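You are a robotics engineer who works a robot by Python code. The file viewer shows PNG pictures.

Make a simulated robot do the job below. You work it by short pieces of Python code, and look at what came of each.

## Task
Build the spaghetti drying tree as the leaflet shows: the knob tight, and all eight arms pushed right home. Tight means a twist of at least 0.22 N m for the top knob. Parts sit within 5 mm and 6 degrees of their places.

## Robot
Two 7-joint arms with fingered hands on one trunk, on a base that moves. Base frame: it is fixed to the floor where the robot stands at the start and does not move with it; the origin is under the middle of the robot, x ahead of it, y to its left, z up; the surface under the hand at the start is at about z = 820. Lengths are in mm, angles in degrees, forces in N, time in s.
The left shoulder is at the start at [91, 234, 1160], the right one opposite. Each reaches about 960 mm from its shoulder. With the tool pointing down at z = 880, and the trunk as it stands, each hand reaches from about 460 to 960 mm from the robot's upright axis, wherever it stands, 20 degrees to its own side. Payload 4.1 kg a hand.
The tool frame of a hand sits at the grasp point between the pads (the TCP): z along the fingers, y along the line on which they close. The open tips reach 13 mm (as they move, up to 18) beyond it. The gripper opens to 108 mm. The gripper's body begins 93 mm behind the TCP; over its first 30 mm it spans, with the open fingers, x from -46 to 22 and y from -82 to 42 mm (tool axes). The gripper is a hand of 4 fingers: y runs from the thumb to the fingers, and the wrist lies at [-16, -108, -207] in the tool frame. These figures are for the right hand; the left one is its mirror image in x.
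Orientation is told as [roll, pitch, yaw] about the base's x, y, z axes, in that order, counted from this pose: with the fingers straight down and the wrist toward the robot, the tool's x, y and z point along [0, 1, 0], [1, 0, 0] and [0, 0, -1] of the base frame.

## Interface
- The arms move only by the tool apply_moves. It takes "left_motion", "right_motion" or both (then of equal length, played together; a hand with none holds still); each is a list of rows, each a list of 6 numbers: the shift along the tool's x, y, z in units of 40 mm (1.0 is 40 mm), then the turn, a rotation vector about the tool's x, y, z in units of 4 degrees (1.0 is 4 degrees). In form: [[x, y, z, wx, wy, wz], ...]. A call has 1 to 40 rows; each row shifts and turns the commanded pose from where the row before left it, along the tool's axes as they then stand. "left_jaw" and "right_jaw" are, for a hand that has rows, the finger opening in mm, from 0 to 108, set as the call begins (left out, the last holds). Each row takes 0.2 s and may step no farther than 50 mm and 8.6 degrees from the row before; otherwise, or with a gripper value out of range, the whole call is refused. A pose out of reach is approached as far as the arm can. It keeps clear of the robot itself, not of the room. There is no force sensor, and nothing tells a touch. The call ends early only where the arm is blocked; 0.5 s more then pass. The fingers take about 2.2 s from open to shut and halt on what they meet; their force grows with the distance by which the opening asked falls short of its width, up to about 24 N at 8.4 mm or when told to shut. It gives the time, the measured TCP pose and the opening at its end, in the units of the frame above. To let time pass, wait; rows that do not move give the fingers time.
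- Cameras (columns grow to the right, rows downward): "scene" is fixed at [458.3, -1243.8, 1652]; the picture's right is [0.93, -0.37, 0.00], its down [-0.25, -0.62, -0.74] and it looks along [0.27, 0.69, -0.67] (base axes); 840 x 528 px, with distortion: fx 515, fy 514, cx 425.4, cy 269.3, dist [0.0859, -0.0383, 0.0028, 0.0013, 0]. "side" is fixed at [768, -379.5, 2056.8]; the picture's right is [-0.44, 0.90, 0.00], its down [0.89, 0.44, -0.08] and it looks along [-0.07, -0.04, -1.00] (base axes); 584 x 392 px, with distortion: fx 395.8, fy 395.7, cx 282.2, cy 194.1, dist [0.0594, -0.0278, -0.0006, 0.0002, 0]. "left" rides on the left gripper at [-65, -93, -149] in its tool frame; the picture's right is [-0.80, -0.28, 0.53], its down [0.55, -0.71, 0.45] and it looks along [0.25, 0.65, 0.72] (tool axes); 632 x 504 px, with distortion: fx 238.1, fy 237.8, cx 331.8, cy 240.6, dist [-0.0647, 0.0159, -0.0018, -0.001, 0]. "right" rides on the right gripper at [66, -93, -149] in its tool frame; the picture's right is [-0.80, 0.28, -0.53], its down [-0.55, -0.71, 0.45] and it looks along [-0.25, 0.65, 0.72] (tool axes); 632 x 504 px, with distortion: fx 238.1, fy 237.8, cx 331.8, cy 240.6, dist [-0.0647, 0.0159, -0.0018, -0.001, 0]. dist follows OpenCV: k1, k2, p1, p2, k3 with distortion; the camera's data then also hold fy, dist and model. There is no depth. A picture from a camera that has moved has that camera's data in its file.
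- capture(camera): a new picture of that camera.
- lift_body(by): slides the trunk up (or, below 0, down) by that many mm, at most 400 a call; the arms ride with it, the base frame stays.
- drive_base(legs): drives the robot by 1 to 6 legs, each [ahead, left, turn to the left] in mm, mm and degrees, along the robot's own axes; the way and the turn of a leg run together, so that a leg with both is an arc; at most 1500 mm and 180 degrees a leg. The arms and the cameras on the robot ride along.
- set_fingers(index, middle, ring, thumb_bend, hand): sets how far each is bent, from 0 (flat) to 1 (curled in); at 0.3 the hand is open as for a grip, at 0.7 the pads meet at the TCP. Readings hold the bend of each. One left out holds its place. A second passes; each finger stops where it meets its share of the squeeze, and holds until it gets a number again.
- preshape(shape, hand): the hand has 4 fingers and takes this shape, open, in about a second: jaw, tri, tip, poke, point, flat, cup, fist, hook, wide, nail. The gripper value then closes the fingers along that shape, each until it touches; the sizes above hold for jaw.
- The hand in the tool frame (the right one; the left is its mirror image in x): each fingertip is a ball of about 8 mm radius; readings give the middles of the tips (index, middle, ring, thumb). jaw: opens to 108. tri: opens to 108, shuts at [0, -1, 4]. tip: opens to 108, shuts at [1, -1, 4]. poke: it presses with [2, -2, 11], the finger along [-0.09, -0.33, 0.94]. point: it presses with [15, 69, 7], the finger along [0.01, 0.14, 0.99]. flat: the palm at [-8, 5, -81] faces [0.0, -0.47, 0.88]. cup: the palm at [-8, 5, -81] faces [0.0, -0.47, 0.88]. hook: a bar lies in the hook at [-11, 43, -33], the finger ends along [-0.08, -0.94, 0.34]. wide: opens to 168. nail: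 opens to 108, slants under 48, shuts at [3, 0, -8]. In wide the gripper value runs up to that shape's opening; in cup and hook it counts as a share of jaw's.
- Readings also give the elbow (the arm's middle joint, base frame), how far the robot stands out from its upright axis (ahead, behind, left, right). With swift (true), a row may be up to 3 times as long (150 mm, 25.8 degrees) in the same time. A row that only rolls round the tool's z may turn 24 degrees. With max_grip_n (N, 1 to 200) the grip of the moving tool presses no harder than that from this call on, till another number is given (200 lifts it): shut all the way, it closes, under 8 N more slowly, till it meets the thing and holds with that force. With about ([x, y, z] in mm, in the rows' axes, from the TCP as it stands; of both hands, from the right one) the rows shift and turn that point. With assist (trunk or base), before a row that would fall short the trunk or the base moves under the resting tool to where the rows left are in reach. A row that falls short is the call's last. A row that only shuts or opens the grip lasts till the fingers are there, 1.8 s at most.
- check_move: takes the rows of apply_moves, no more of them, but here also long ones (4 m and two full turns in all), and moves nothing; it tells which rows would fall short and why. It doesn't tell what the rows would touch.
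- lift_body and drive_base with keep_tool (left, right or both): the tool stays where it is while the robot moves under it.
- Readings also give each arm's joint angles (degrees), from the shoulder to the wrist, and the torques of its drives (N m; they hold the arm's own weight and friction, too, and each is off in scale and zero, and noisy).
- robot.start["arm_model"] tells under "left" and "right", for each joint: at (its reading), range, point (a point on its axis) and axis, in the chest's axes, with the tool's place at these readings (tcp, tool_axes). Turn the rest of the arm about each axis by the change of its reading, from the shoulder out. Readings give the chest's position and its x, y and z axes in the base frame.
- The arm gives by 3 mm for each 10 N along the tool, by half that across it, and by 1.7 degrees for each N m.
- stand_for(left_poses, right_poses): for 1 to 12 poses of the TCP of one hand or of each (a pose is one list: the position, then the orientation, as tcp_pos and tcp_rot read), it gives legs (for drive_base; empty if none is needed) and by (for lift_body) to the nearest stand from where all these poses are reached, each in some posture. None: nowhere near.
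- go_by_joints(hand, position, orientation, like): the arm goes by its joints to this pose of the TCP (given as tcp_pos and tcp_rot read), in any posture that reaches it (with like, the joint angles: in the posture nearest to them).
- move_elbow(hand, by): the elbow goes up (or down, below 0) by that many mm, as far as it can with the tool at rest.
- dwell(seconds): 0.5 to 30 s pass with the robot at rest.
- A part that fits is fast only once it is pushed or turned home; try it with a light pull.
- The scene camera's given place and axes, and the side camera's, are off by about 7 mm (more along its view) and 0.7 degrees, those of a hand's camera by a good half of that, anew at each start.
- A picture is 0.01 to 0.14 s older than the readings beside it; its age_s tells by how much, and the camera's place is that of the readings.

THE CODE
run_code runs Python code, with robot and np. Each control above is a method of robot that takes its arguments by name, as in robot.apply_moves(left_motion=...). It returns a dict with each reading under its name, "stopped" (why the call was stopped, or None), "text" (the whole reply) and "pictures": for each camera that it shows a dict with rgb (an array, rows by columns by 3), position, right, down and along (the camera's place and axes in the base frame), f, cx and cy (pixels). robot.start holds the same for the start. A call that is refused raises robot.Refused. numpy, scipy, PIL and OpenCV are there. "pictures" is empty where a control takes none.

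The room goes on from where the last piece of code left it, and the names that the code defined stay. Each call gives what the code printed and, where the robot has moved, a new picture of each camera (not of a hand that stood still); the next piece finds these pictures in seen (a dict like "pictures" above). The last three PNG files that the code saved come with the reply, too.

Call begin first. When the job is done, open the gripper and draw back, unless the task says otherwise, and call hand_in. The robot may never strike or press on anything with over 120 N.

Request:
begin()

```text
The code runs in /workdir/runs/start0.
time_s: 0.0
left_tcp_pos: [596.1, 100.1, 1147.0]
left_tcp_rot: [0.1, 0.1, 0.0]
left_grip_width: 107.6
left_shape: jaw
left_bend: [0.3, 0.3, 0.3, 0.3]
left_fingertips: [[-8.8, 60.8, 3.8], [9.3, 61.7, 3.7], [27.9, 62.4, 0.4], [7.0, -61.0, 2.5]]
left_joint angles: [79.4, 45.5, -40.3, 123.4, 65.8, -113.6, 79.5]
left_joint torques: [20.17, 5.54, 6.04, 0.67, -1.13, 0.37, 0.19]
left_elbow: [438.7, 403.7, 1168.9]
right_tcp_pos: [512.9, -439.5, 1158.9]
right_tcp_rot: [0.1, 0.2, 0.1]
right_grip_width: 107.8
right_shape: jaw
right_bend: [0.3, 0.3, 0.3, 0.3]
right_fingertips: [[9.2, 60.4, 4.2], [-10.0, 61.9, 3.1], [-27.8, 62.1, -0.1], [-7.1, -60.6, 2.0]]
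right_joint angles: [18.2, 125.4, -5.1, 125.1, 103.6, -51.4, 40.3]
right_joint torques: [7.36, 15.83, 7.34, -5.34, -1.47, 0.76, -0.02]
right_elbow: [69.3, -551.9, 1369.2]
trunk travel left (down, up): [-650.0, 290.0]
robot x, y, heading: [0.2, 0.9, -0.2]
stands out: [677.0, 289.0, 479.0, 638.0]
chest position: [3.2, -1.0, 1143.5]
chest axes: [[1.0, 0.0, -0.0033], [0.0, 1.0, 0.0011], [0.0033, -0.0011, 1.0]]
at 0 s; pictures: scene, right, left, side
```

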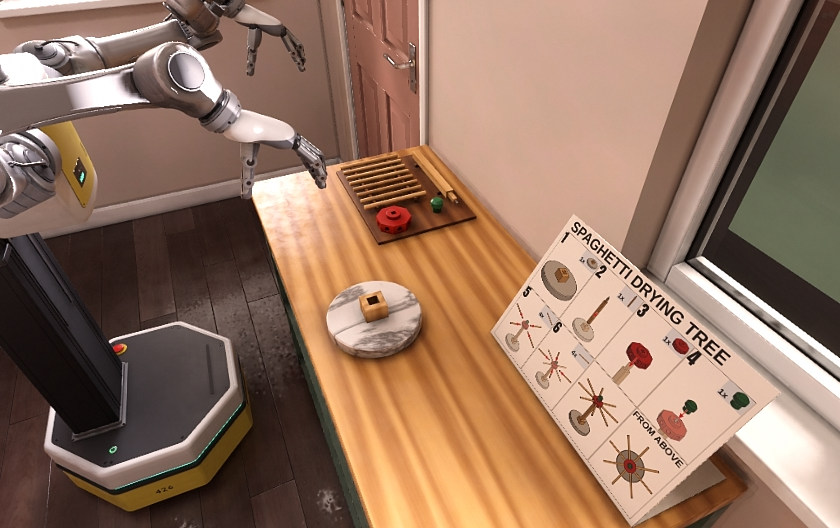

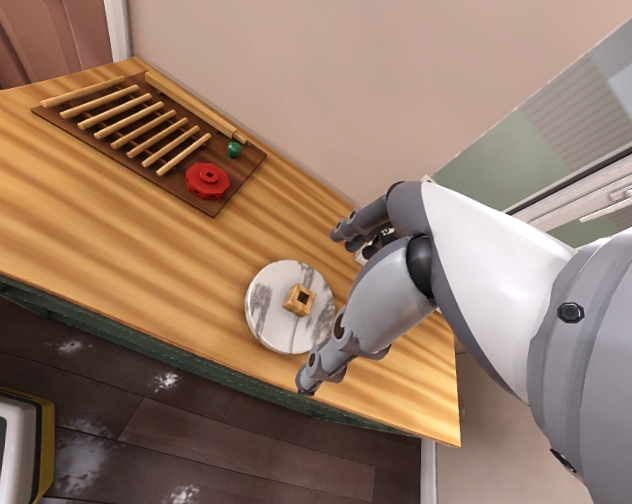

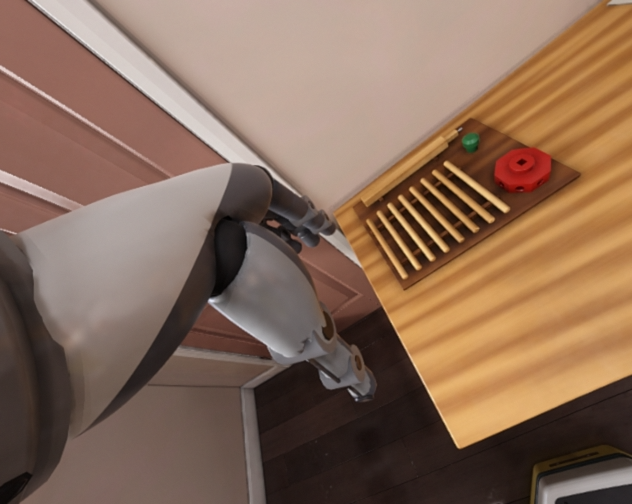

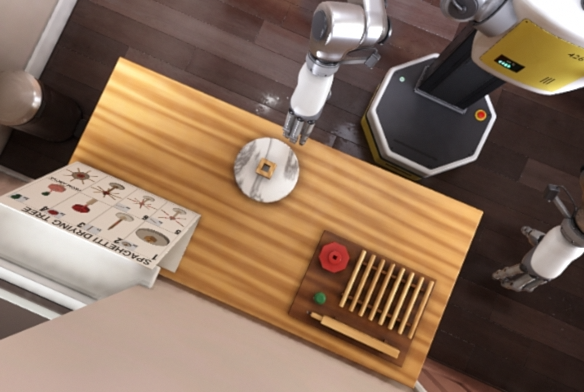

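```python
from PIL import Image
import cv2, pickle
print(robot.start.keys())
P=robot.start['pictures']
for k,v in P.items():
    print(k,{a:(b if a!='rgb' else b.shape) for a,b in v.items()})
def crop(rgb,box,s,name):
    im=Image.fromarray(np.asarray(rgb).astype(np.uint8)).crop(box)
    im=im.resize((int(im.width*s),int(im.height*s)),Image.BICUBIC); im.save(name)
crop(P['scene']['rgb'],(480,200,790,528),3.5,'a.png')
crop(P['scene']['rgb'],(310,130,490,370),4.5,'b.png')
crop(P['side']['rgb'],(220,120,460,380),4.5,'c.png')
print(robot.start['arm_model'])
```

```text
dict_keys(['stopped', 'text', 'time_s', 'left_tcp_pos', 'left_tcp_rot', 'left_grip_width', 'left_shape', 'left_bend', 'left_fingertips', 'left_joint angles', 'left_joint torques', 'left_elbow', 'right_tcp_pos', 'right_tcp_rot', 'right_grip_width', 'right_shape', 'right_bend', 'right_fingertips', 'right_joint angles', 'right_joint torques', 'right_elbow', 'trunk travel left (down, up)', 'robot x, y, heading', 'stands out', 'chest position', 'chest axes', 'pictures', 'arm_model'])
scene {'position': array([  458.3, -1243.8,  1652. ]), 'right': array([ 0.9297, -0.3684,  0.    ]), 'down': array([-0.2477, -0.6249, -0.7404]), 'along': array([ 0.2728,  0.6883, -0.6722]), 'f': 515.0, 'cx': 425.4, 'cy': 269.3, 'fy': 514.0, 'dist': array([ 0.0859, -0.0383,  0.0028,  0.0013,  0.    ]), 'model': 'radial', 'age_s': 0.084, 'rgb': (528, 840, 3)}
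right {'position': array([ 420.2, -375.9, 1307.2]), 'right': array([ 0.284 , -0.7979,  0.5317]), 'down': array([-0.7052, -0.5495, -0.448 ]), 'along': array([ 0.6496, -0.2478, -0.7187]), 'f': 238.1, 'cx': 331.8, 'cy': 240.6, 'fy': 237.8, 'dist': array([-0.0647,  0.0159, -0.0018, -0.001 ,  0.    ]), 'model': 'radial', 'age_s': 0.04, 'rgb': (504, 632, 3)}
left {'position': array([ 502.7,   34.3, 1296. ]), 'right': array([-0.284 , -0.7973, -0.5326]), 'down': array([-0.7052,  0.5501, -0.4474]), 'along': array([ 0.6496,  0.2486, -0.7184]), 'f': 238.1, 'cx': 331.8, 'cy': 240.6, 'fy': 237.8, 'dist': array([-0.0647,  0.0159, -0.0018, -0.001 ,  0.    ]), 'model': 'radial', 'age_s': 0.025, 'rgb': (504, 632, 3)}
side {'position': array([ 768. , -379.5, 2056.8]), 'right': array([-0.444,  0.896,  0.   ]), 'down': array([ 0.8932,  0.4426, -0.0799]), 'along': array([-0.0716, -0.0355, -0.9968]), 'f': 395.8, 'cx': 282.2, 'cy': 194.1, 'fy': 395.7, 'dist': array([ 0.0594, -0.0278, -0.0006,  0.0002,  0.    ]), 'model': 'radial', 'age_s': 0.076, 'rgb': (392, 584, 3)}
{'left': {'at': [79.41, 45.54, -40.32, 123.44, 65.83, -113.57, 79.47], 'range': [[-66.0, 170.0], [-23.0, 147.0], [-147.0, 147.0], [2.0, 144.0], [-164.0, 164.0], [-115.0, 115.0], [-172.0, 172.0]], 'point': [[66.2, 167.0, 0.3], [87.5, 235.3, 17.3], [186.9, 292.9, 15.9], [432.7, 403.7, 28.4], [451.6, 308.7, 81.1], [478.0, 118.5, 214.4], [511.3, 118.5, 170.6]], 'axis': [[0.001, -0.9557, -0.2944], [0.1806, -0.2894, 0.94], [-0.8651, -0.5014, 0.0119], [0.2399, -0.4345, -0.8682], [0.1092, 0.9007, -0.4205], [-0.7819, -0.1834, -0.5959], [-0.6063, 0.0009, 0.7953]], 'slides': [False, False, False, False, False, False, False], 'tcp': [587.4, 102.1, 8.0], 'tool_axes': [[-0.0001, 1.0, -0.0012], [1.0, 0.0001, 0.0056], [0.0056, -0.0012, -1.0]]},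 'right': {'at': [18.19, 125.42, -5.07, 125.12, 103.61, -51.41, 40.32], 'range': [[-66.0, 170.0], [-23.0, 147.0], [-147.0, 147.0], [2.0, 144.0], [-164.0, 164.0], [-115.0, 115.0], [-172.0, 172.0]], 'point': [[66.2, -164.4, 0.7], [73.0, -237.6, 1.9], [61.5, -331.7, 66.8], [65.5, -549.8, 225.6], [170.6, -516.8, 230.1], [395.4, -453.0, 225.4], [428.8, -453.0, 181.6]], 'axis': [[-0.001, -0.955, 0.2966], [-0.949, -0.0926, -0.3013], [-0.0996, -0.8189, 0.5653], [-0.2139, 0.5724, 0.7915], [0.8522, 0.5055, -0.1353], [0.5145, -0.7621, 0.393], [0.6062, -0.0009, -0.7953]], 'slides': [False, False, False, False, False, False, False], 'tcp': [504.8, -437.0, 19.0], 'tool_axes': [[0.0002, 1.0, -0.001], [1.0, -0.0002, 0.0055], [0.0055, -0.001, -1.0]]}}
at 0 s; pictures: a.png, b.png, c.png
```

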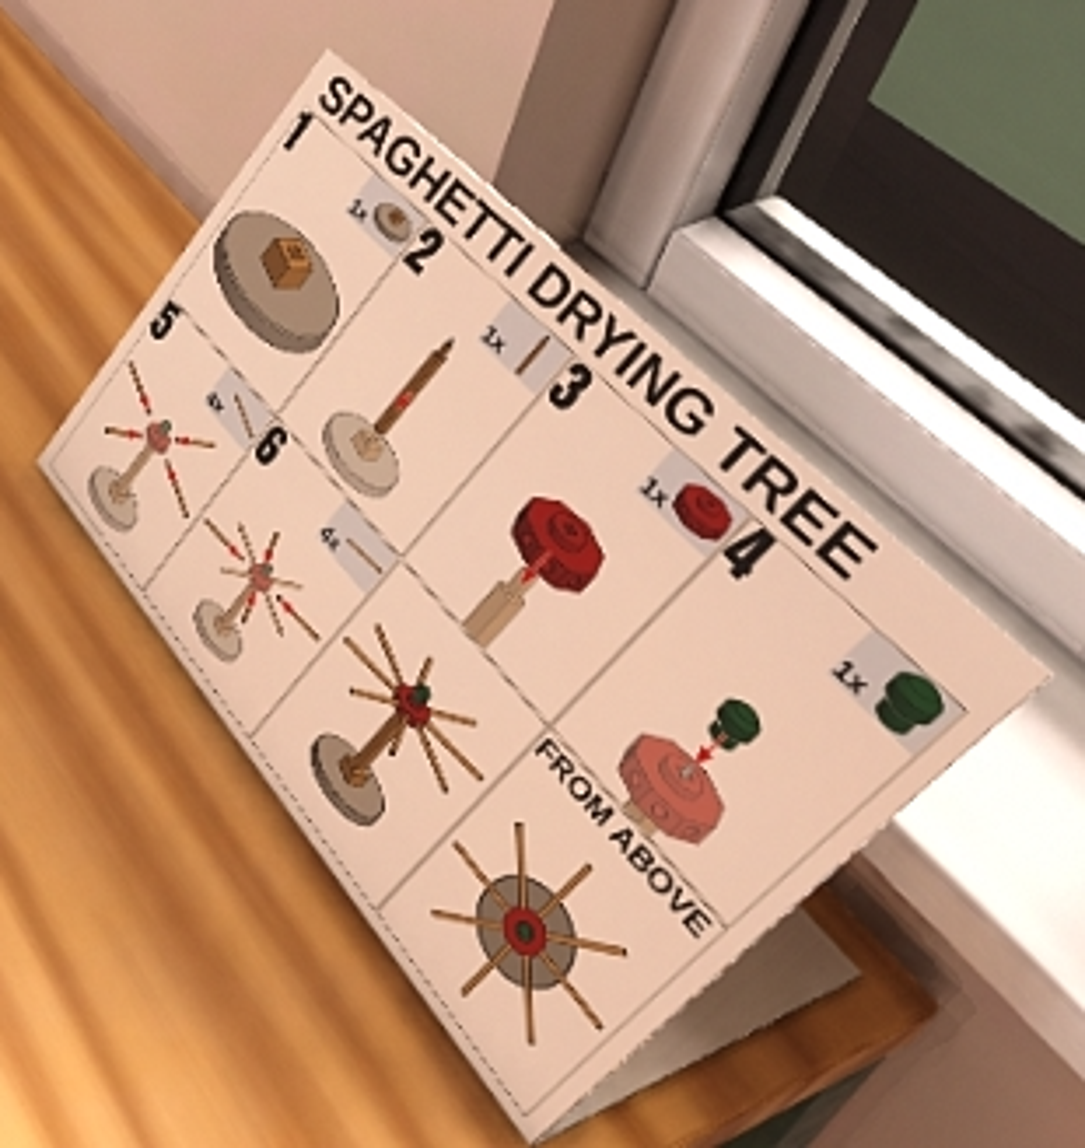

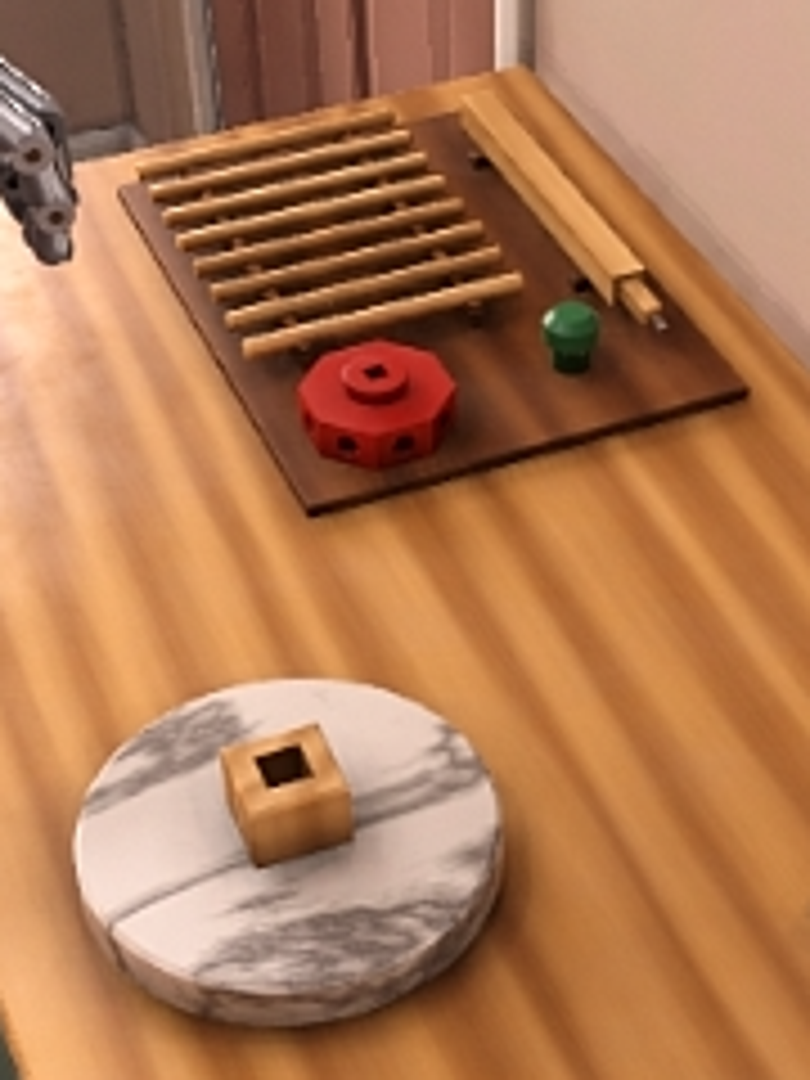

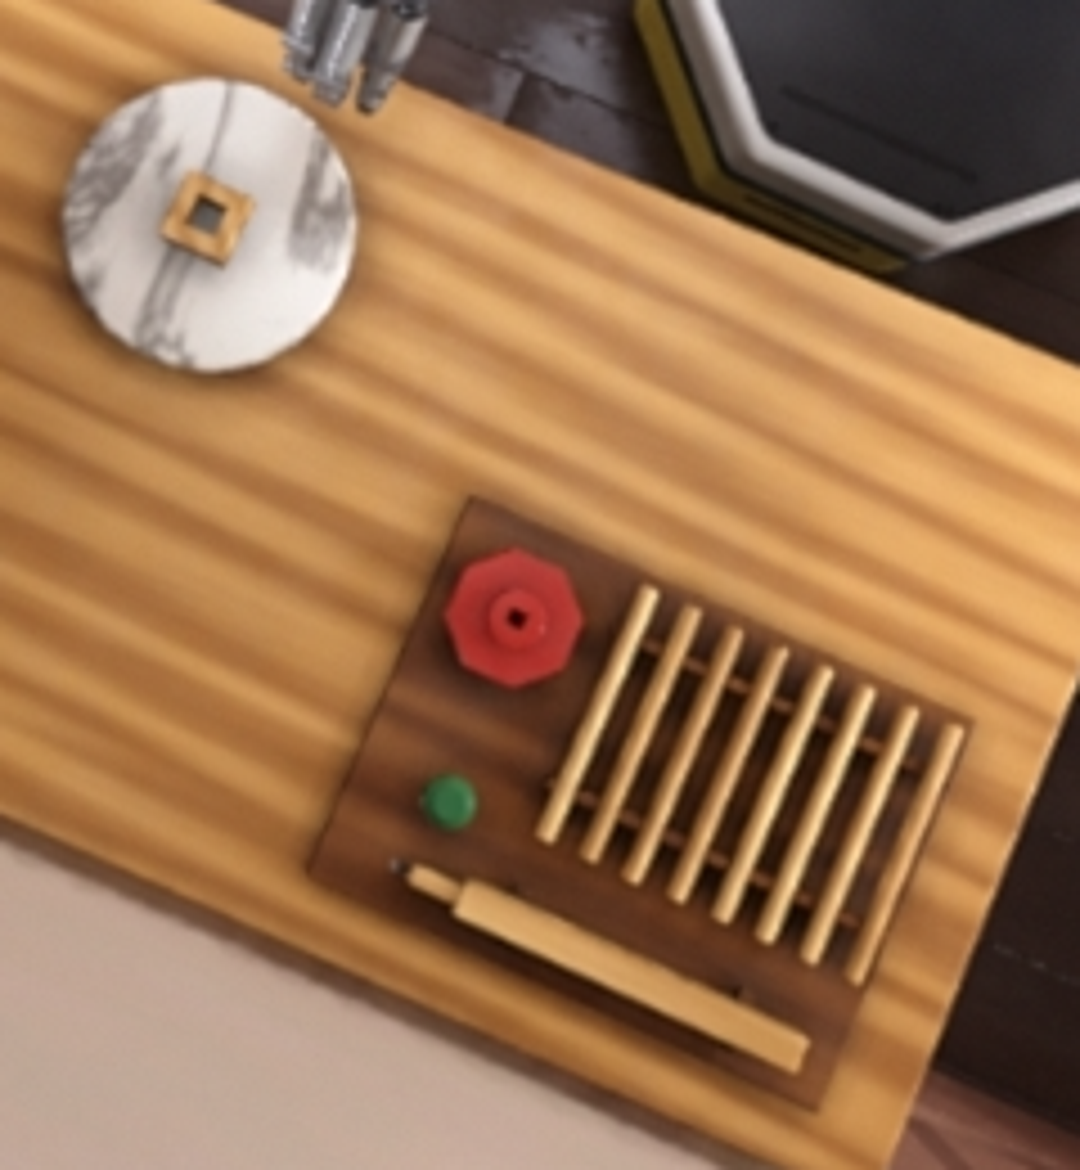

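```python
from scipy.spatial.transform import Rotation as Rot
from scipy.optimize import least_squares
np.set_printoptions(precision=2,suppress=True,linewidth=150)
R0=np.array([[0,1,0],[1,0,0],[0,0,-1.]]).T
def rpy2R(rpy): return Rot.from_euler('xyz',rpy,degrees=True).as_matrix()@R0
def R2rpy(R): return Rot.from_matrix(R@R0.T).as_euler('xyz',degrees=True)
def camR(c): 
    M=np.array([c['right'],c['down'],c['along']],float)
    U,_,Vt=np.linalg.svd(M); return U@Vt
def camK(c): return np.array([[c['f'],0,c['cx']],[0,c['fy'],c['cy']],[0,0,1.]])
def proj(c,X):
    X=np.atleast_2d(np.array(X,float)); Y=(X-c['position'])@camR(c).T
    x=Y[:,0]/Y[:,2]; y=Y[:,1]/Y[:,2]; k1,k2,p1,p2,k3=c['dist']; r2=x*x+y*y
    d=1+k1*r2+k2*r2*r2+k3*r2**3
    xd=x*d+2*p1*x*y+p2*(r2+2*x*x); yd=y*d+p1*(r2+2*y*y)+2*p2*x*y
    return np.stack([c['f']*xd+c['cx'],c['fy']*yd+c['cy']],1)
def ray(c,uv):
    p=cv2.undistortPointsIter(np.array([[uv]],float),camK(c),np.array(c['dist'],float),None,None,(3,50,1e-9))[0,0]
    d=camR(c).T@np.array([p[0],p[1],1.]); return np.array(c['position'],float),d/np.linalg.norm(d)
def onz(c,uv,z):
    o,d=ray(c,uv); return o+d*(z-o[2])/d[2]
def tri(obs):
    A=np.zeros((3,3));b=np.zeros(3);rs=[ray(c,uv) for c,uv in obs]
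    for o,d in rs:
        M=np.eye(3)-np.outer(d,d);A+=M;b+=M@o
    X=np.linalg.solve(A,b)
    return X,np.array([np.linalg.norm(np.cross(X-o,d)) for o,d in rs])
def fromcrop(box,s,uv): return ((uv[0]+.5)/s+box[0]-.5,(uv[1]+.5)/s+box[1]-.5)
sb=lambda uv:fromcrop((310,130),4.5,uv); sc=lambda uv:fromcrop((220,120),4.5,uv)
S,D=P['scene'],P['side']
for n,a,b in [('socket',(284,766),(208,213)),('hub top',(374,371),(517,617)),('knob',(572,315),(450,801)),('stud',(662,326),(396,864)),('tray c1',(311,513),(471,496)),('tray c2',(748,393),(305,872)),('tray c3',(119,188),(975,717)),('arm1 near',(245,348),(649,587)),('arm1 far',(521,282),(546,840)),('arm8 near',(138,171),(955,727)),('arm8far',(395,117),(856,982)),('post end',(475,96),(803,1055))]:
    print(n,*tri([(S,sb(a)),(D,sc(b))]))
print(rpy2R([0,0,0]))
```

```text
socket [ 633.06 -501.79  881.06] [0.9 0.9]
hub top [ 780.97 -199.22  863.49] [0.06 0.06]
knob [ 908.84 -187.05  862.12] [0.79 0.79]
stud [ 962.93 -199.    848.  ] [0.64 0.64]
tray c1 [ 721.3  -256.88  819.53] [0.35 0.35]
tray c2 [ 998.99 -247.73  821.63] [0.33 0.33]
tray c3 [704.66 110.43 825.54] [1.08 1.08]
arm1 near [ 723.89 -126.17  846.34] [0.27 0.27]
arm1 far [ 905.03 -115.56  842.12] [0.29 0.29]
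arm8 near [716.61  93.96 845.07] [0.1 0.1]
arm8far [897.42 104.31 841.87] [1.99 1.99]
post end [951.6   87.88 855.26] [0.49 0.49]
[[ 0.  1.  0.]
 [ 1.  0.  0.]
 [ 0.  0. -1.]]
at 0 s; pictures: none, as the robot has not moved
```

```python
import time
AM=robot.start['arm_model']
ST={'r':robot.start}
LOG=[]
def upd(r):
    ST['r']=r
    if r.get('stopped'): print('STOPPED:',r['stopped'])
    return r
def pose(h,r=None):
    r=r or ST['r']; return np.array(r[h+'_tcp_pos'],float),rpy2R(r[h+'_tcp_rot'])
def chest(r=None):
    r=r or ST['r']; M=np.array(r['chest axes'],float).T; U,_,Vt=np.linalg.svd(M)
    return np.array(r['chest position'],float),U@Vt
def fk(h,q,ch=None,full=False):
    m=AM[h]; R=np.eye(3); t=np.zeros(3); pts=[];axs=[]
    for i in range(7):
        a=np.array(m['axis'][i]);a=a/np.linalg.norm(a);p=np.array(m['point'][i])
        pts.append(R@p+t);axs.append(R@a)
        Ri=Rot.from_rotvec(a*np.radians(q[i]-m['at'][i])).as_matrix()
        t=R@(p-Ri@p)+t; R=R@Ri
    cp,cR=ch or chest()
    T=np.array(m['tool_axes']).T;U,_,Vt=np.linalg.svd(T);T=U@Vt
    p=cp+cR@(R@np.array(m['tcp'])+t); Rt=cR@R@T
    if full: return p,Rt,np.array([cp+cR@x for x in pts]),np.array([cR@x for x in axs])
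    return p,Rt
def jac(h,q,ch=None):
    p,R,pts,axs=fk(h,q,ch,True)
    return np.vstack([np.cross(axs,p-pts).T,axs.T]),p,R
def ik(h,p,R,q0,ch=None,it=60,margin=3):
    rg=np.array(AM[h]['range']);q=np.array(q0,float)
    for k in range(it):
        J,pp,RR=jac(h,q,ch); e=np.r_[p-pp,200*Rot.from_matrix(R@RR.T).as_rotvec()]
        if np.linalg.norm(e)<0.3: break
        J=J.copy();J[3:]*=200
        act=np.ones(7,bool)
        for _ in range(3):
            Ja=J*act; dq=np.degrees(Ja.T@np.linalg.solve(Ja@Ja.T+100*np.eye(6),e))
            bad=((q<=rg[:,0]+margin+1e-6)&(dq<0))|((q>=rg[:,1]-margin-1e-6)&(dq>0))
            if not bad.any(): break
            act&=~bad
        dq*=min(1,20/max(1e-9,abs(dq).max())); q=np.clip(q+dq,rg[:,0]+margin,rg[:,1]-margin)
    return q,np.linalg.norm(e)
for h in('left','right'):
    p,R,pts,_=fk(h,ST['r'][h+'_joint angles'],full=True);print(p,R2rpy(R),pts[3],pts[5])
def rows_to(p0,R0_,p1,R1,step=25,astep=6,n=None):
    rv=Rot.from_matrix(R0_.T@R1).as_rotvec(); ang=np.degrees(np.linalg.norm(rv))
    if n is None: n=int(max(1,np.ceil(np.linalg.norm(p1-p0)/step-1e-6),np.ceil(ang/astep-1e-6)))
    rows=[];R=R0_
    for i in range(n):
        rows.append(list(R.T@(p1-p0)/n/40)+list(np.degrees(rv)/n/4)); R=R@Rot.from_rotvec(rv/n).as_matrix()
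    return [[float(x) for x in r] for r in rows]
def Rz(a): return Rot.from_euler('z',a,degrees=True).as_matrix()
def Rx(a): return Rot.from_euler('x',a,degrees=True).as_matrix()
def Ry(a): return Rot.from_euler('y',a,degrees=True).as_matrix()
for uv in [(121,58),(482,212),(415,388),(70,163)]: print('table',onz(D,uv,820))
for uv in [(202,214),(160,269),(80,162),(0,203),(175,272)]: print('leaf',onz(D,uv,820))
print(tri([(S,(491,332)),(D,(202,214))]),tri([(S,(574,214)),(D,(160,269))]),tri([(S,(632,526)),(D,(80,162))]))
print('base front',onz(D,(429,177),250),onz(D,(380,157),250),onz(D,(366,114),250),onz(D,(475,160),250))
print(robot.start['text'])
```

```text
[ 590.79  101.   1149.7 ] [-0.04 -0.12  0.06] [ 436.09  402.47 1170.77] [ 482.08  117.19 1356.48]
[ 508.15 -438.2  1160.28] [ 0.02 -0.13 -0.01] [  69.47 -551.13 1368.16] [ 399.41 -454.46 1367.  ]
table [  518.04 -1074.88   820.  ]
table [455.5  152.96 820.  ]
table [1021.96  186.26  820.  ]
table [  885.38 -1057.74   820.  ]
leaf [ 845.85 -619.75  820.  ]
leaf [1052.24 -657.    820.  ]
leaf [  869.01 -1032.04   820.  ]
leaf [ 1087.68 -1185.54   820.  ]
leaf [1040.21 -611.75  820.  ]
(array([ 849.84, -622.22,  816.19]), array([4.1, 4.1])) (array([1002.71, -605.46, 1070.53]), array([8.89, 8.89])) (array([  874.78, -1042.27,   807.06]), array([5.49, 5.49]))
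base front [271.08 121.22 250.  ] [ 285.51 -117.11  250.  ] [ 132.52 -261.36  250.  ] [109.22 273.48 250.  ]
time_s: 0.0
left_tcp_pos: [596.1, 100.1, 1147.0]
left_tcp_rot: [0.1, 0.1, 0.0]
left_grip_width: 107.6
left_shape: jaw
left_bend: [0.3, 0.3, 0.3, 0.3]
left_fingertips: [[-8.8, 60.8, 3.8], [9.3, 61.7, 3.7], [27.9, 62.4, 0.4], [7.0, -61.0, 2.5]]
left_joint angles: [79.4, 45.5, -40.3, 123.4, 65.8, -113.6, 79.5]
left_joint torques: [20.17, 5.54, 6.04, 0.67, -1.13, 0.37, 0.19]
left_elbow: [438.7, 403.7, 1168.9]
right_tcp_pos: [512.9, -439.5, 1158.9]
right_tcp_rot: [0.1, 0.2, 0.1]
right_grip_width: 107.8
right_shape: jaw
right_bend: [0.3, 0.3, 0.3, 0.3]
right_fingertips: [[9.2, 60.4, 4.2], [-10.0, 61.9, 3.1], [-27.8, 62.1, -0.1], [-7.1, -60.6, 2.0]]
right_joint angles: [18.2, 125.4, -5.1, 125.1, 103.6, -51.4, 40.3]
right_joint torques: [7.36, 15.83, 7.34, -5.34, -1.47, 0.76, -0.02]
right_elbow: [69.3, -551.9, 1369.2]
trunk travel left (down, up): [-650.0, 290.0]
robot x, y, heading: [0.2, 0.9, -0.2]
stands out: [677.0, 289.0, 479.0, 638.0]
chest position: [3.2, -1.0, 1143.5]
chest axes: [[1.0, 0.0, -0.0033], [0.0, 1.0, 0.0011], [0.0033, -0.0011, 1.0]]
at 0 s; pictures: none, as the robot has not moved
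```

```python
cp0,cR0=chest()
def chs(x,y,hd,dz): return np.array([x+3,y,1143.5+dz]),Rz(hd)@cR0
rng=np.random.default_rng(0)
def bestik(h,p,R,ch,n=8,seeds=None):
    rg=np.array(AM[h]['range']);best=None
    ss=[AM['left']['at'],AM['right']['at']]+(seeds or [])+[rng.uniform(rg[:,0]*.7+rg[:,1]*.3,rg[:,0]*.3+rg[:,1]*.7) for _ in range(n)]
    for s in ss:
        q,e=ik(h,np.array(p,float),R,s,ch,it=40)
        if e<1:
            m=np.minimum(q-rg[:,0],rg[:,1]-q).min()
            if best is None or m>best[0]: best=(m,q)
    return best
t=time.time()
for stand in [(120,-350,0,150),(120,-350,0,50)]:
    ch=chs(*stand);print(stand)
    T={'post':((957,-20,845),3),'hub':((781,-199,850),0),'knob':((909,-187,850),0),'d1':((814,-121,843),-87),'d8':((807,99,843),-87),'d8b':((807,99,843),93)}
    for k,(p,yw) in T.items():
        b=bestik('left',p,rpy2R([0,0,yw]),ch,4);print(' ',k,b and (round(b[0]),b[1].round()))
    for a in range(0,360,45):
        p=(633+130*np.cos(np.radians(a)),-502+130*np.sin(np.radians(a)),1100)
        for yw in (a+90,a-90):
            yw=(yw+180)%360-180
            b=bestik('left',p,rpy2R([0,0,yw]),ch,4);print('  arm',a,yw,b and (round(b[0]),b[1].round()))
print(time.time()-t)
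```

```text
(120, -350, 0, 150)
  post (51, array([ 64.,  40., -90.,  53.,  58., -31.,  55.]))
  hub (45, array([ 42.,  39., -65.,  99.,  19., -68.,  73.]))
  knob (53, array([ 52.,  30., -63.,  69.,  30., -55.,  60.]))
  d1 (50, array([ 52.,  40., -52.,  65., 100., -65., -68.]))
  d8 None
  d8b (23, array([ 46.,  -0.,  36.,  51., -56., -83.,  81.]))
  arm 0 90 (3, array([ 106.,  -19.,  -99.,   21.,  100., -112.,  144.]))
  arm 0 -90 (46, array([ 87.,  23., -71.,  80., 101., -56., -20.]))
  arm 45 135 None
  arm 45 -45 (31, array([ 64.,  28., -52., 113.,  50., -82.,  40.]))
  arm 90 -180 (21, array([ 95.,  27., -94.,  70., -44.,  94.,  55.]))
  arm 90 0 (9, array([  77.,   33.,  -73.,  133.,   47., -106.,  108.]))
  arm 135 -135 (46, array([ 86.,  37., -82.,  98., -54.,  63., 112.]))
  arm 135 45 (3, array([ 144.,   10., -113.,  128.,  106.,  -61.,  169.]))
  arm 180 -90 (21, array([ 124.,   28., -122.,  123.,   12.,   -5.,  102.]))
  arm 180 90 (3, array([ 154.,  -12., -115.,   91.,  160.,  -74.,  169.]))
  arm 225 -45 (26, array([ 80.,   7., -72., 117.,  44., -89.,  75.]))
  arm 225 135 None
  arm 270 0 (16, array([ 144.,   -7., -119.,   93.,   99.,  -42.,  124.]))
  arm 270 -180 None
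  arm 315 45 (11, array([ 103.,  -10.,  -84.,   58.,   74., -104.,  131.]))
  arm 315 -135 None
(120, -350, 0, 50)
  post (60, array([ 56.,  41., -53.,  65.,  45., -55.,  40.]))
  hub (34, array([ 47.,  43., -60., 110.,  27., -79.,  72.]))
  knob (49, array([ 57.,  35., -59.,  81.,  35., -66.,  58.]))
  d1 (48, array([ 73.,  51., -99.,  57., -31.,  55.,  86.]))
  d8 (33, array([ 60.,  55., -55.,  48., 117., -82., -90.]))
  d8b (25, array([  71.,   55.,  -81.,   62., -119.,   90.,  -62.]))
  arm 0 90 None
  arm 0 -90 (41, array([ 87.,  20., -52.,  78.,  94., -74., -17.]))
  arm 45 135 None
  arm 45 -45 (29, array([ 75.,  31., -49., 112.,  62., -86.,  43.]))
  arm 90 -180 (22, array([ 122.,   27., -125.,   74.,  -13.,   91.,   38.]))
  arm 90 0 (10, array([  91.,   36.,  -57.,  112., -116.,  105.,  -93.]))
  arm 135 -135 (47, array([ 95.,  39., -78.,  97., -46.,  68., 114.]))
  arm 135 45 (3, array([ 114.,   23.,  -76.,  127.,  102., -110.,  169.]))
  arm 180 -90 (15, array([  67.,    8.,  -39.,  128.,   72., -100.,   24.]))
  arm 180 90 (3, array([ 156.,   -2., -110.,   90.,  158.,  -85.,  169.]))
  arm 225 -45 (25, array([ 135.,   20., -103.,  119.,   70.,  -39.,  100.]))
  arm 225 135 (3, array([ 132.,  -13., -130.,   39.,   -5.,  112.,    8.]))
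  arm 270 0 (13, array([ 103.,    1.,  -70.,   90.,   62., -102.,  106.]))
  arm 270 -180 None
  arm 315 45 (7, array([ 113.,   -7.,  -80.,   56.,   79., -108.,  126.]))
  arm 315 -135 None
6.265934467315674
at 0 s; pictures: none, as the robot has not moved
```

```python
r=upd(robot.drive_base(legs=[[0,-350,0],[105,0,0]]));print(r['text'])
```

```text
time_s: 3.9
left_tcp_pos: [697.3, -260.7, 1147.8]
left_tcp_rot: [0.1, 0.1, -0.1]
left_grip_width: 107.6
left_shape: jaw
left_bend: [0.3, 0.3, 0.3, 0.3]
left_fingertips: [[-8.8, 60.8, 3.8], [9.3, 61.7, 3.7], [27.9, 62.4, 0.4], [7.0, -61.0, 2.5]]
left_joint angles: [79.4, 45.6, -40.3, 123.5, 65.9, -113.7, 79.5]
left_joint torques: [20.35, 5.75, 5.59, 0.38, -1.23, 0.42, 0.16]
left_elbow: [539.8, 43.0, 1171.4]
right_tcp_pos: [616.2, -800.1, 1158.0]
right_tcp_rot: [0.1, 0.2, 0.0]
right_grip_width: 107.8
right_shape: jaw
right_bend: [0.3, 0.3, 0.3, 0.3]
right_fingertips: [[9.2, 60.4, 4.2], [-10.0, 61.9, 3.1], [-27.8, 62.1, -0.1], [-7.1, -60.6, 2.0]]
right_joint angles: [18.3, 125.3, -5.1, 125.1, 103.7, -51.5, 40.3]
right_joint torques: [6.48, 15.88, 7.93, -4.87, -1.55, 0.83, -0.02]
right_elbow: [171.8, -912.0, 1365.4]
trunk travel left (down, up): [-650.0, 290.0]
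robot x, y, heading: [103.1, -362.0, -0.2]
stands out: [676.0, 289.0, 479.0, 638.0]
chest position: [106.0, -360.6, 1142.6]
chest axes: [[1.0, -0.0018, -0.0028], [0.0018, 1.0, 0.0011], [0.0028, -0.0011, 1.0]]
at 4 s; pictures: scene, right, left, side
```

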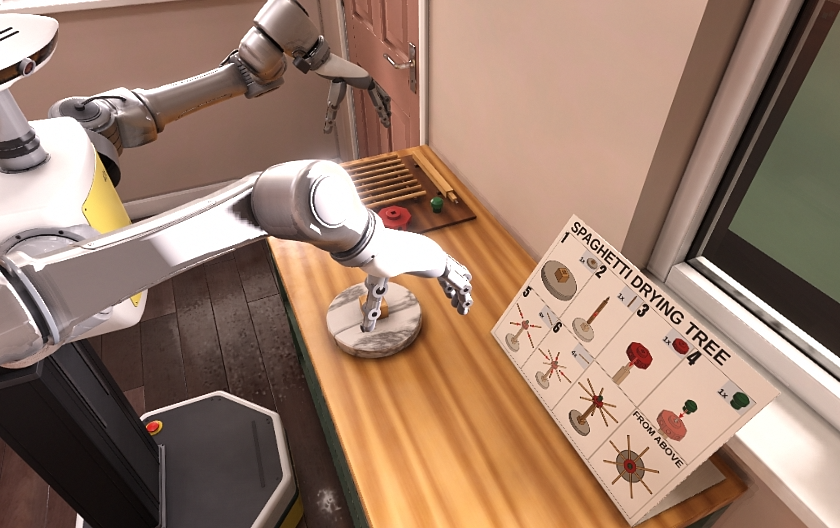

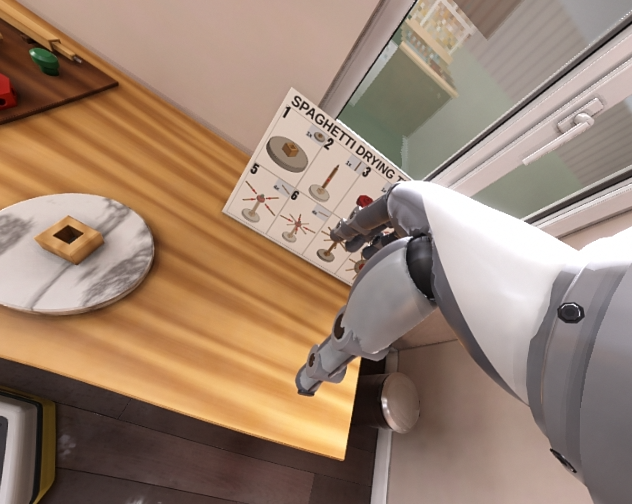

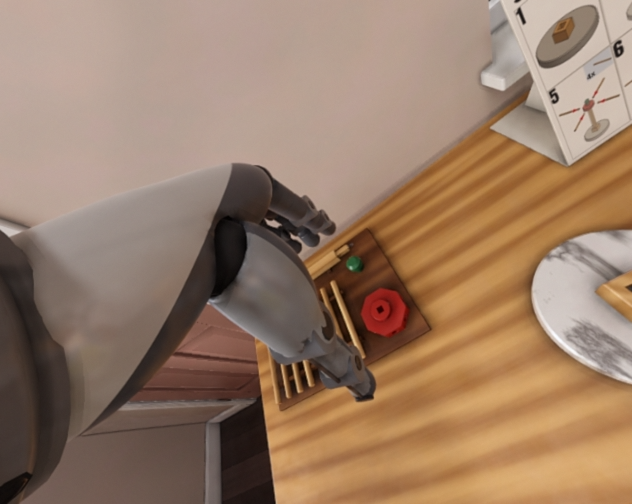

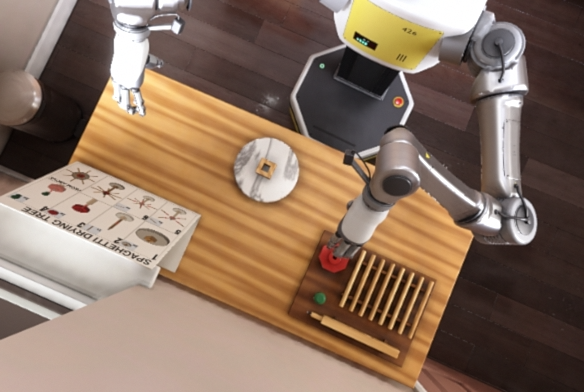

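```python
CMD={h:pose(h) for h in('left','right')}
PICS=[]
def sync(h): CMD[h]=pose(h)
def err(h):
    p,R=pose(h);return p-CMD[h][0],np.degrees(Rot.from_matrix(R@CMD[h][1].T).as_rotvec())
def show(h):
    p,R=pose(h);e=err(h);r=ST['r']
    print(h[0],'p',p,'rpy',np.array(r[h+'_tcp_rot']),'w',r[h+'_grip_width'],'err',e[0],e[1],'q',np.array(r[h+'_joint angles']).round().astype(int),'chz',r['chest position'][2])
def path_rows(h,wps,step=25,astep=6):
    p0,Ra=CMD[h];rows=[]
    for p,R in wps:
        p=np.array(p,float);rows+=rows_to(p0,Ra,p,R,step,astep);p0,Ra=p,R
    return rows,(p0,Ra)
def chk(h,wps):
    rows,_=path_rows(h,wps,45,8); r=robot.check_move(**{h+'_motion':rows[:40]}); print(r['text']); return r
def mv(h,p=None,R=None,jaw=None,step=25,astep=6,via=(),hold=0,quiet=False,**kw):
    p=CMD[h][0] if p is None else np.array(p,float); R=CMD[h][1] if R is None else R
    rows,end=path_rows(h,list(via)+[(p,R)],step,astep); rows+=[[0]*6]*hold
    for i in range(0,len(rows),40):
        a={h+'_motion':rows[i:i+40]}
        if jaw is not None: a[h+'_jaw']=float(jaw)
        r=upd(robot.apply_moves(**a,**kw))
        if r['stopped']:
            print(r['text'][:400]); sync(h); show(h); raise RuntimeError('stopped')
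    CMD[h]=end
    if not quiet: show(h)
    return r
def rel(h,d,**kw): return mv(h,CMD[h][0]+np.array(d,float),**kw)
def cap(cam,tag=''):
    r=robot.capture(camera=cam); c=dict(r['pictures'][cam]); c['cam']=cam;c['tag']=tag;c['id']=len(PICS)
    if 'left_tcp_pos' in r: ST['r']=r
    c['r']={k:v for k,v in ST['r'].items() if k not in('pictures','arm_model')}
    PICS.append(c); return c
def save(c,name,s=1.6,box=None):
    H,W=c['rgb'].shape[:2]; crop(c['rgb'],box or (0,0,W,H),s,name)
for k in('scene','side','left','right'):
    c=cap(k,'s0')
print(c['r'].keys())
chk('left',[((800,-120,1000),rpy2R([0,0,0])),((830,-60,930),rpy2R([0,0,0]))])
```

```text
dict_keys(['stopped', 'text', 'time_s', 'left_tcp_pos', 'left_tcp_rot', 'left_grip_width', 'left_shape', 'left_bend', 'left_fingertips', 'left_joint angles', 'left_joint torques', 'left_elbow', 'right_tcp_pos', 'right_tcp_rot', 'right_grip_width', 'right_shape', 'right_bend', 'right_fingertips', 'right_joint angles', 'right_joint torques', 'right_elbow', 'trunk travel left (down, up)', 'robot x, y, heading', 'stands out', 'chest position', 'chest axes'])
every row is in reach
left fingertips at the last pose, as now bent (base frame): [[891.0, -68.0, 927.0], [892.0, -49.0, 927.0], [892.0, -31.0, 931.0], [769.0, -52.0, 928.0]]
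at 4 s; pictures: scene, side
```

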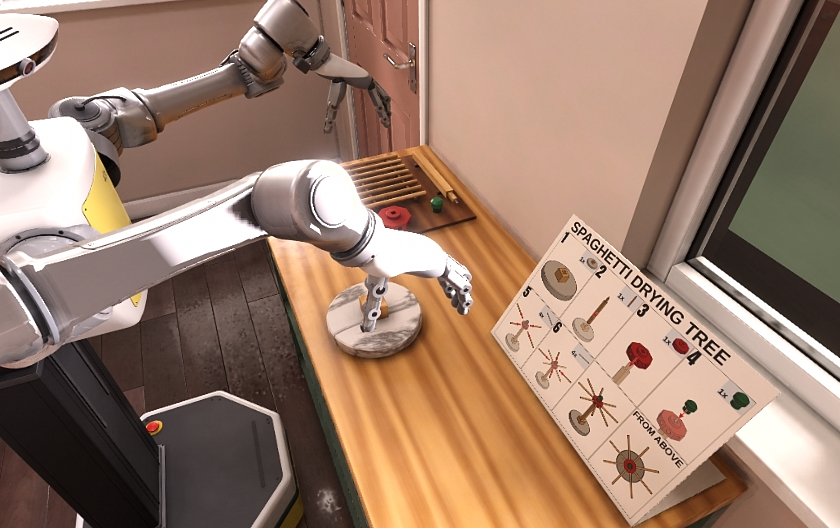

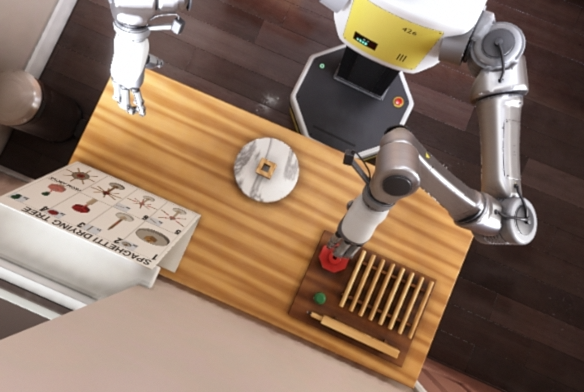

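```python
L='left';Rr='right'
mv(L,(800,-60,1020),rpy2R([0,0,0]),jaw=40); cap(L,'tray')
mv(L,(830,-110,920),rpy2R([0,0,0])); c=cap(L,'tray');save(c,'a.png',2)
mv(L,(910,-130,910),rpy2R([0,0,0])); c=cap(L,'tray');save(c,'b.png',2)
mv(L,(880,60,910),rpy2R([0,0,0])); c=cap(L,'tray');save(c,'c.png',2)
```

```text
l p [ 799.9  -61.  1019.5] rpy [ 0.1  0.1 -0.1] w 39.5 err [-0.1 -1.  -0.5] [ 0.1  0.1 -0.1] q [ 63  67 -48 111  60 -80  56] chz 1139.4
l p [ 829.5 -110.9  920.2] rpy [ 0.1  0.1 -0.1] w 39.5 err [-0.5 -0.9  0.2] [ 0.1  0.1 -0.1] q [ 58  56 -54 106  48 -75  60] chz 1139.4
l p [ 908.  -132.9  909.9] rpy [ 0.1  0.2 -0.1] w 39.5 err [-2.  -2.9 -0.1] [ 0.1  0.2 -0.1] q [ 64  47 -57  86  49 -70  53] chz 1140.9
l p [879.9  62.8 909.7] rpy [-0.1  0.1 -0.1] w 39.5 err [-0.1  2.8 -0.3] [-0.1  0.1 -0.1] q [ 56  64 -51  85  61 -60  35] chz 1136.3
at 12 s; pictures: scene, left, side, a.png, b.png, c.png
```

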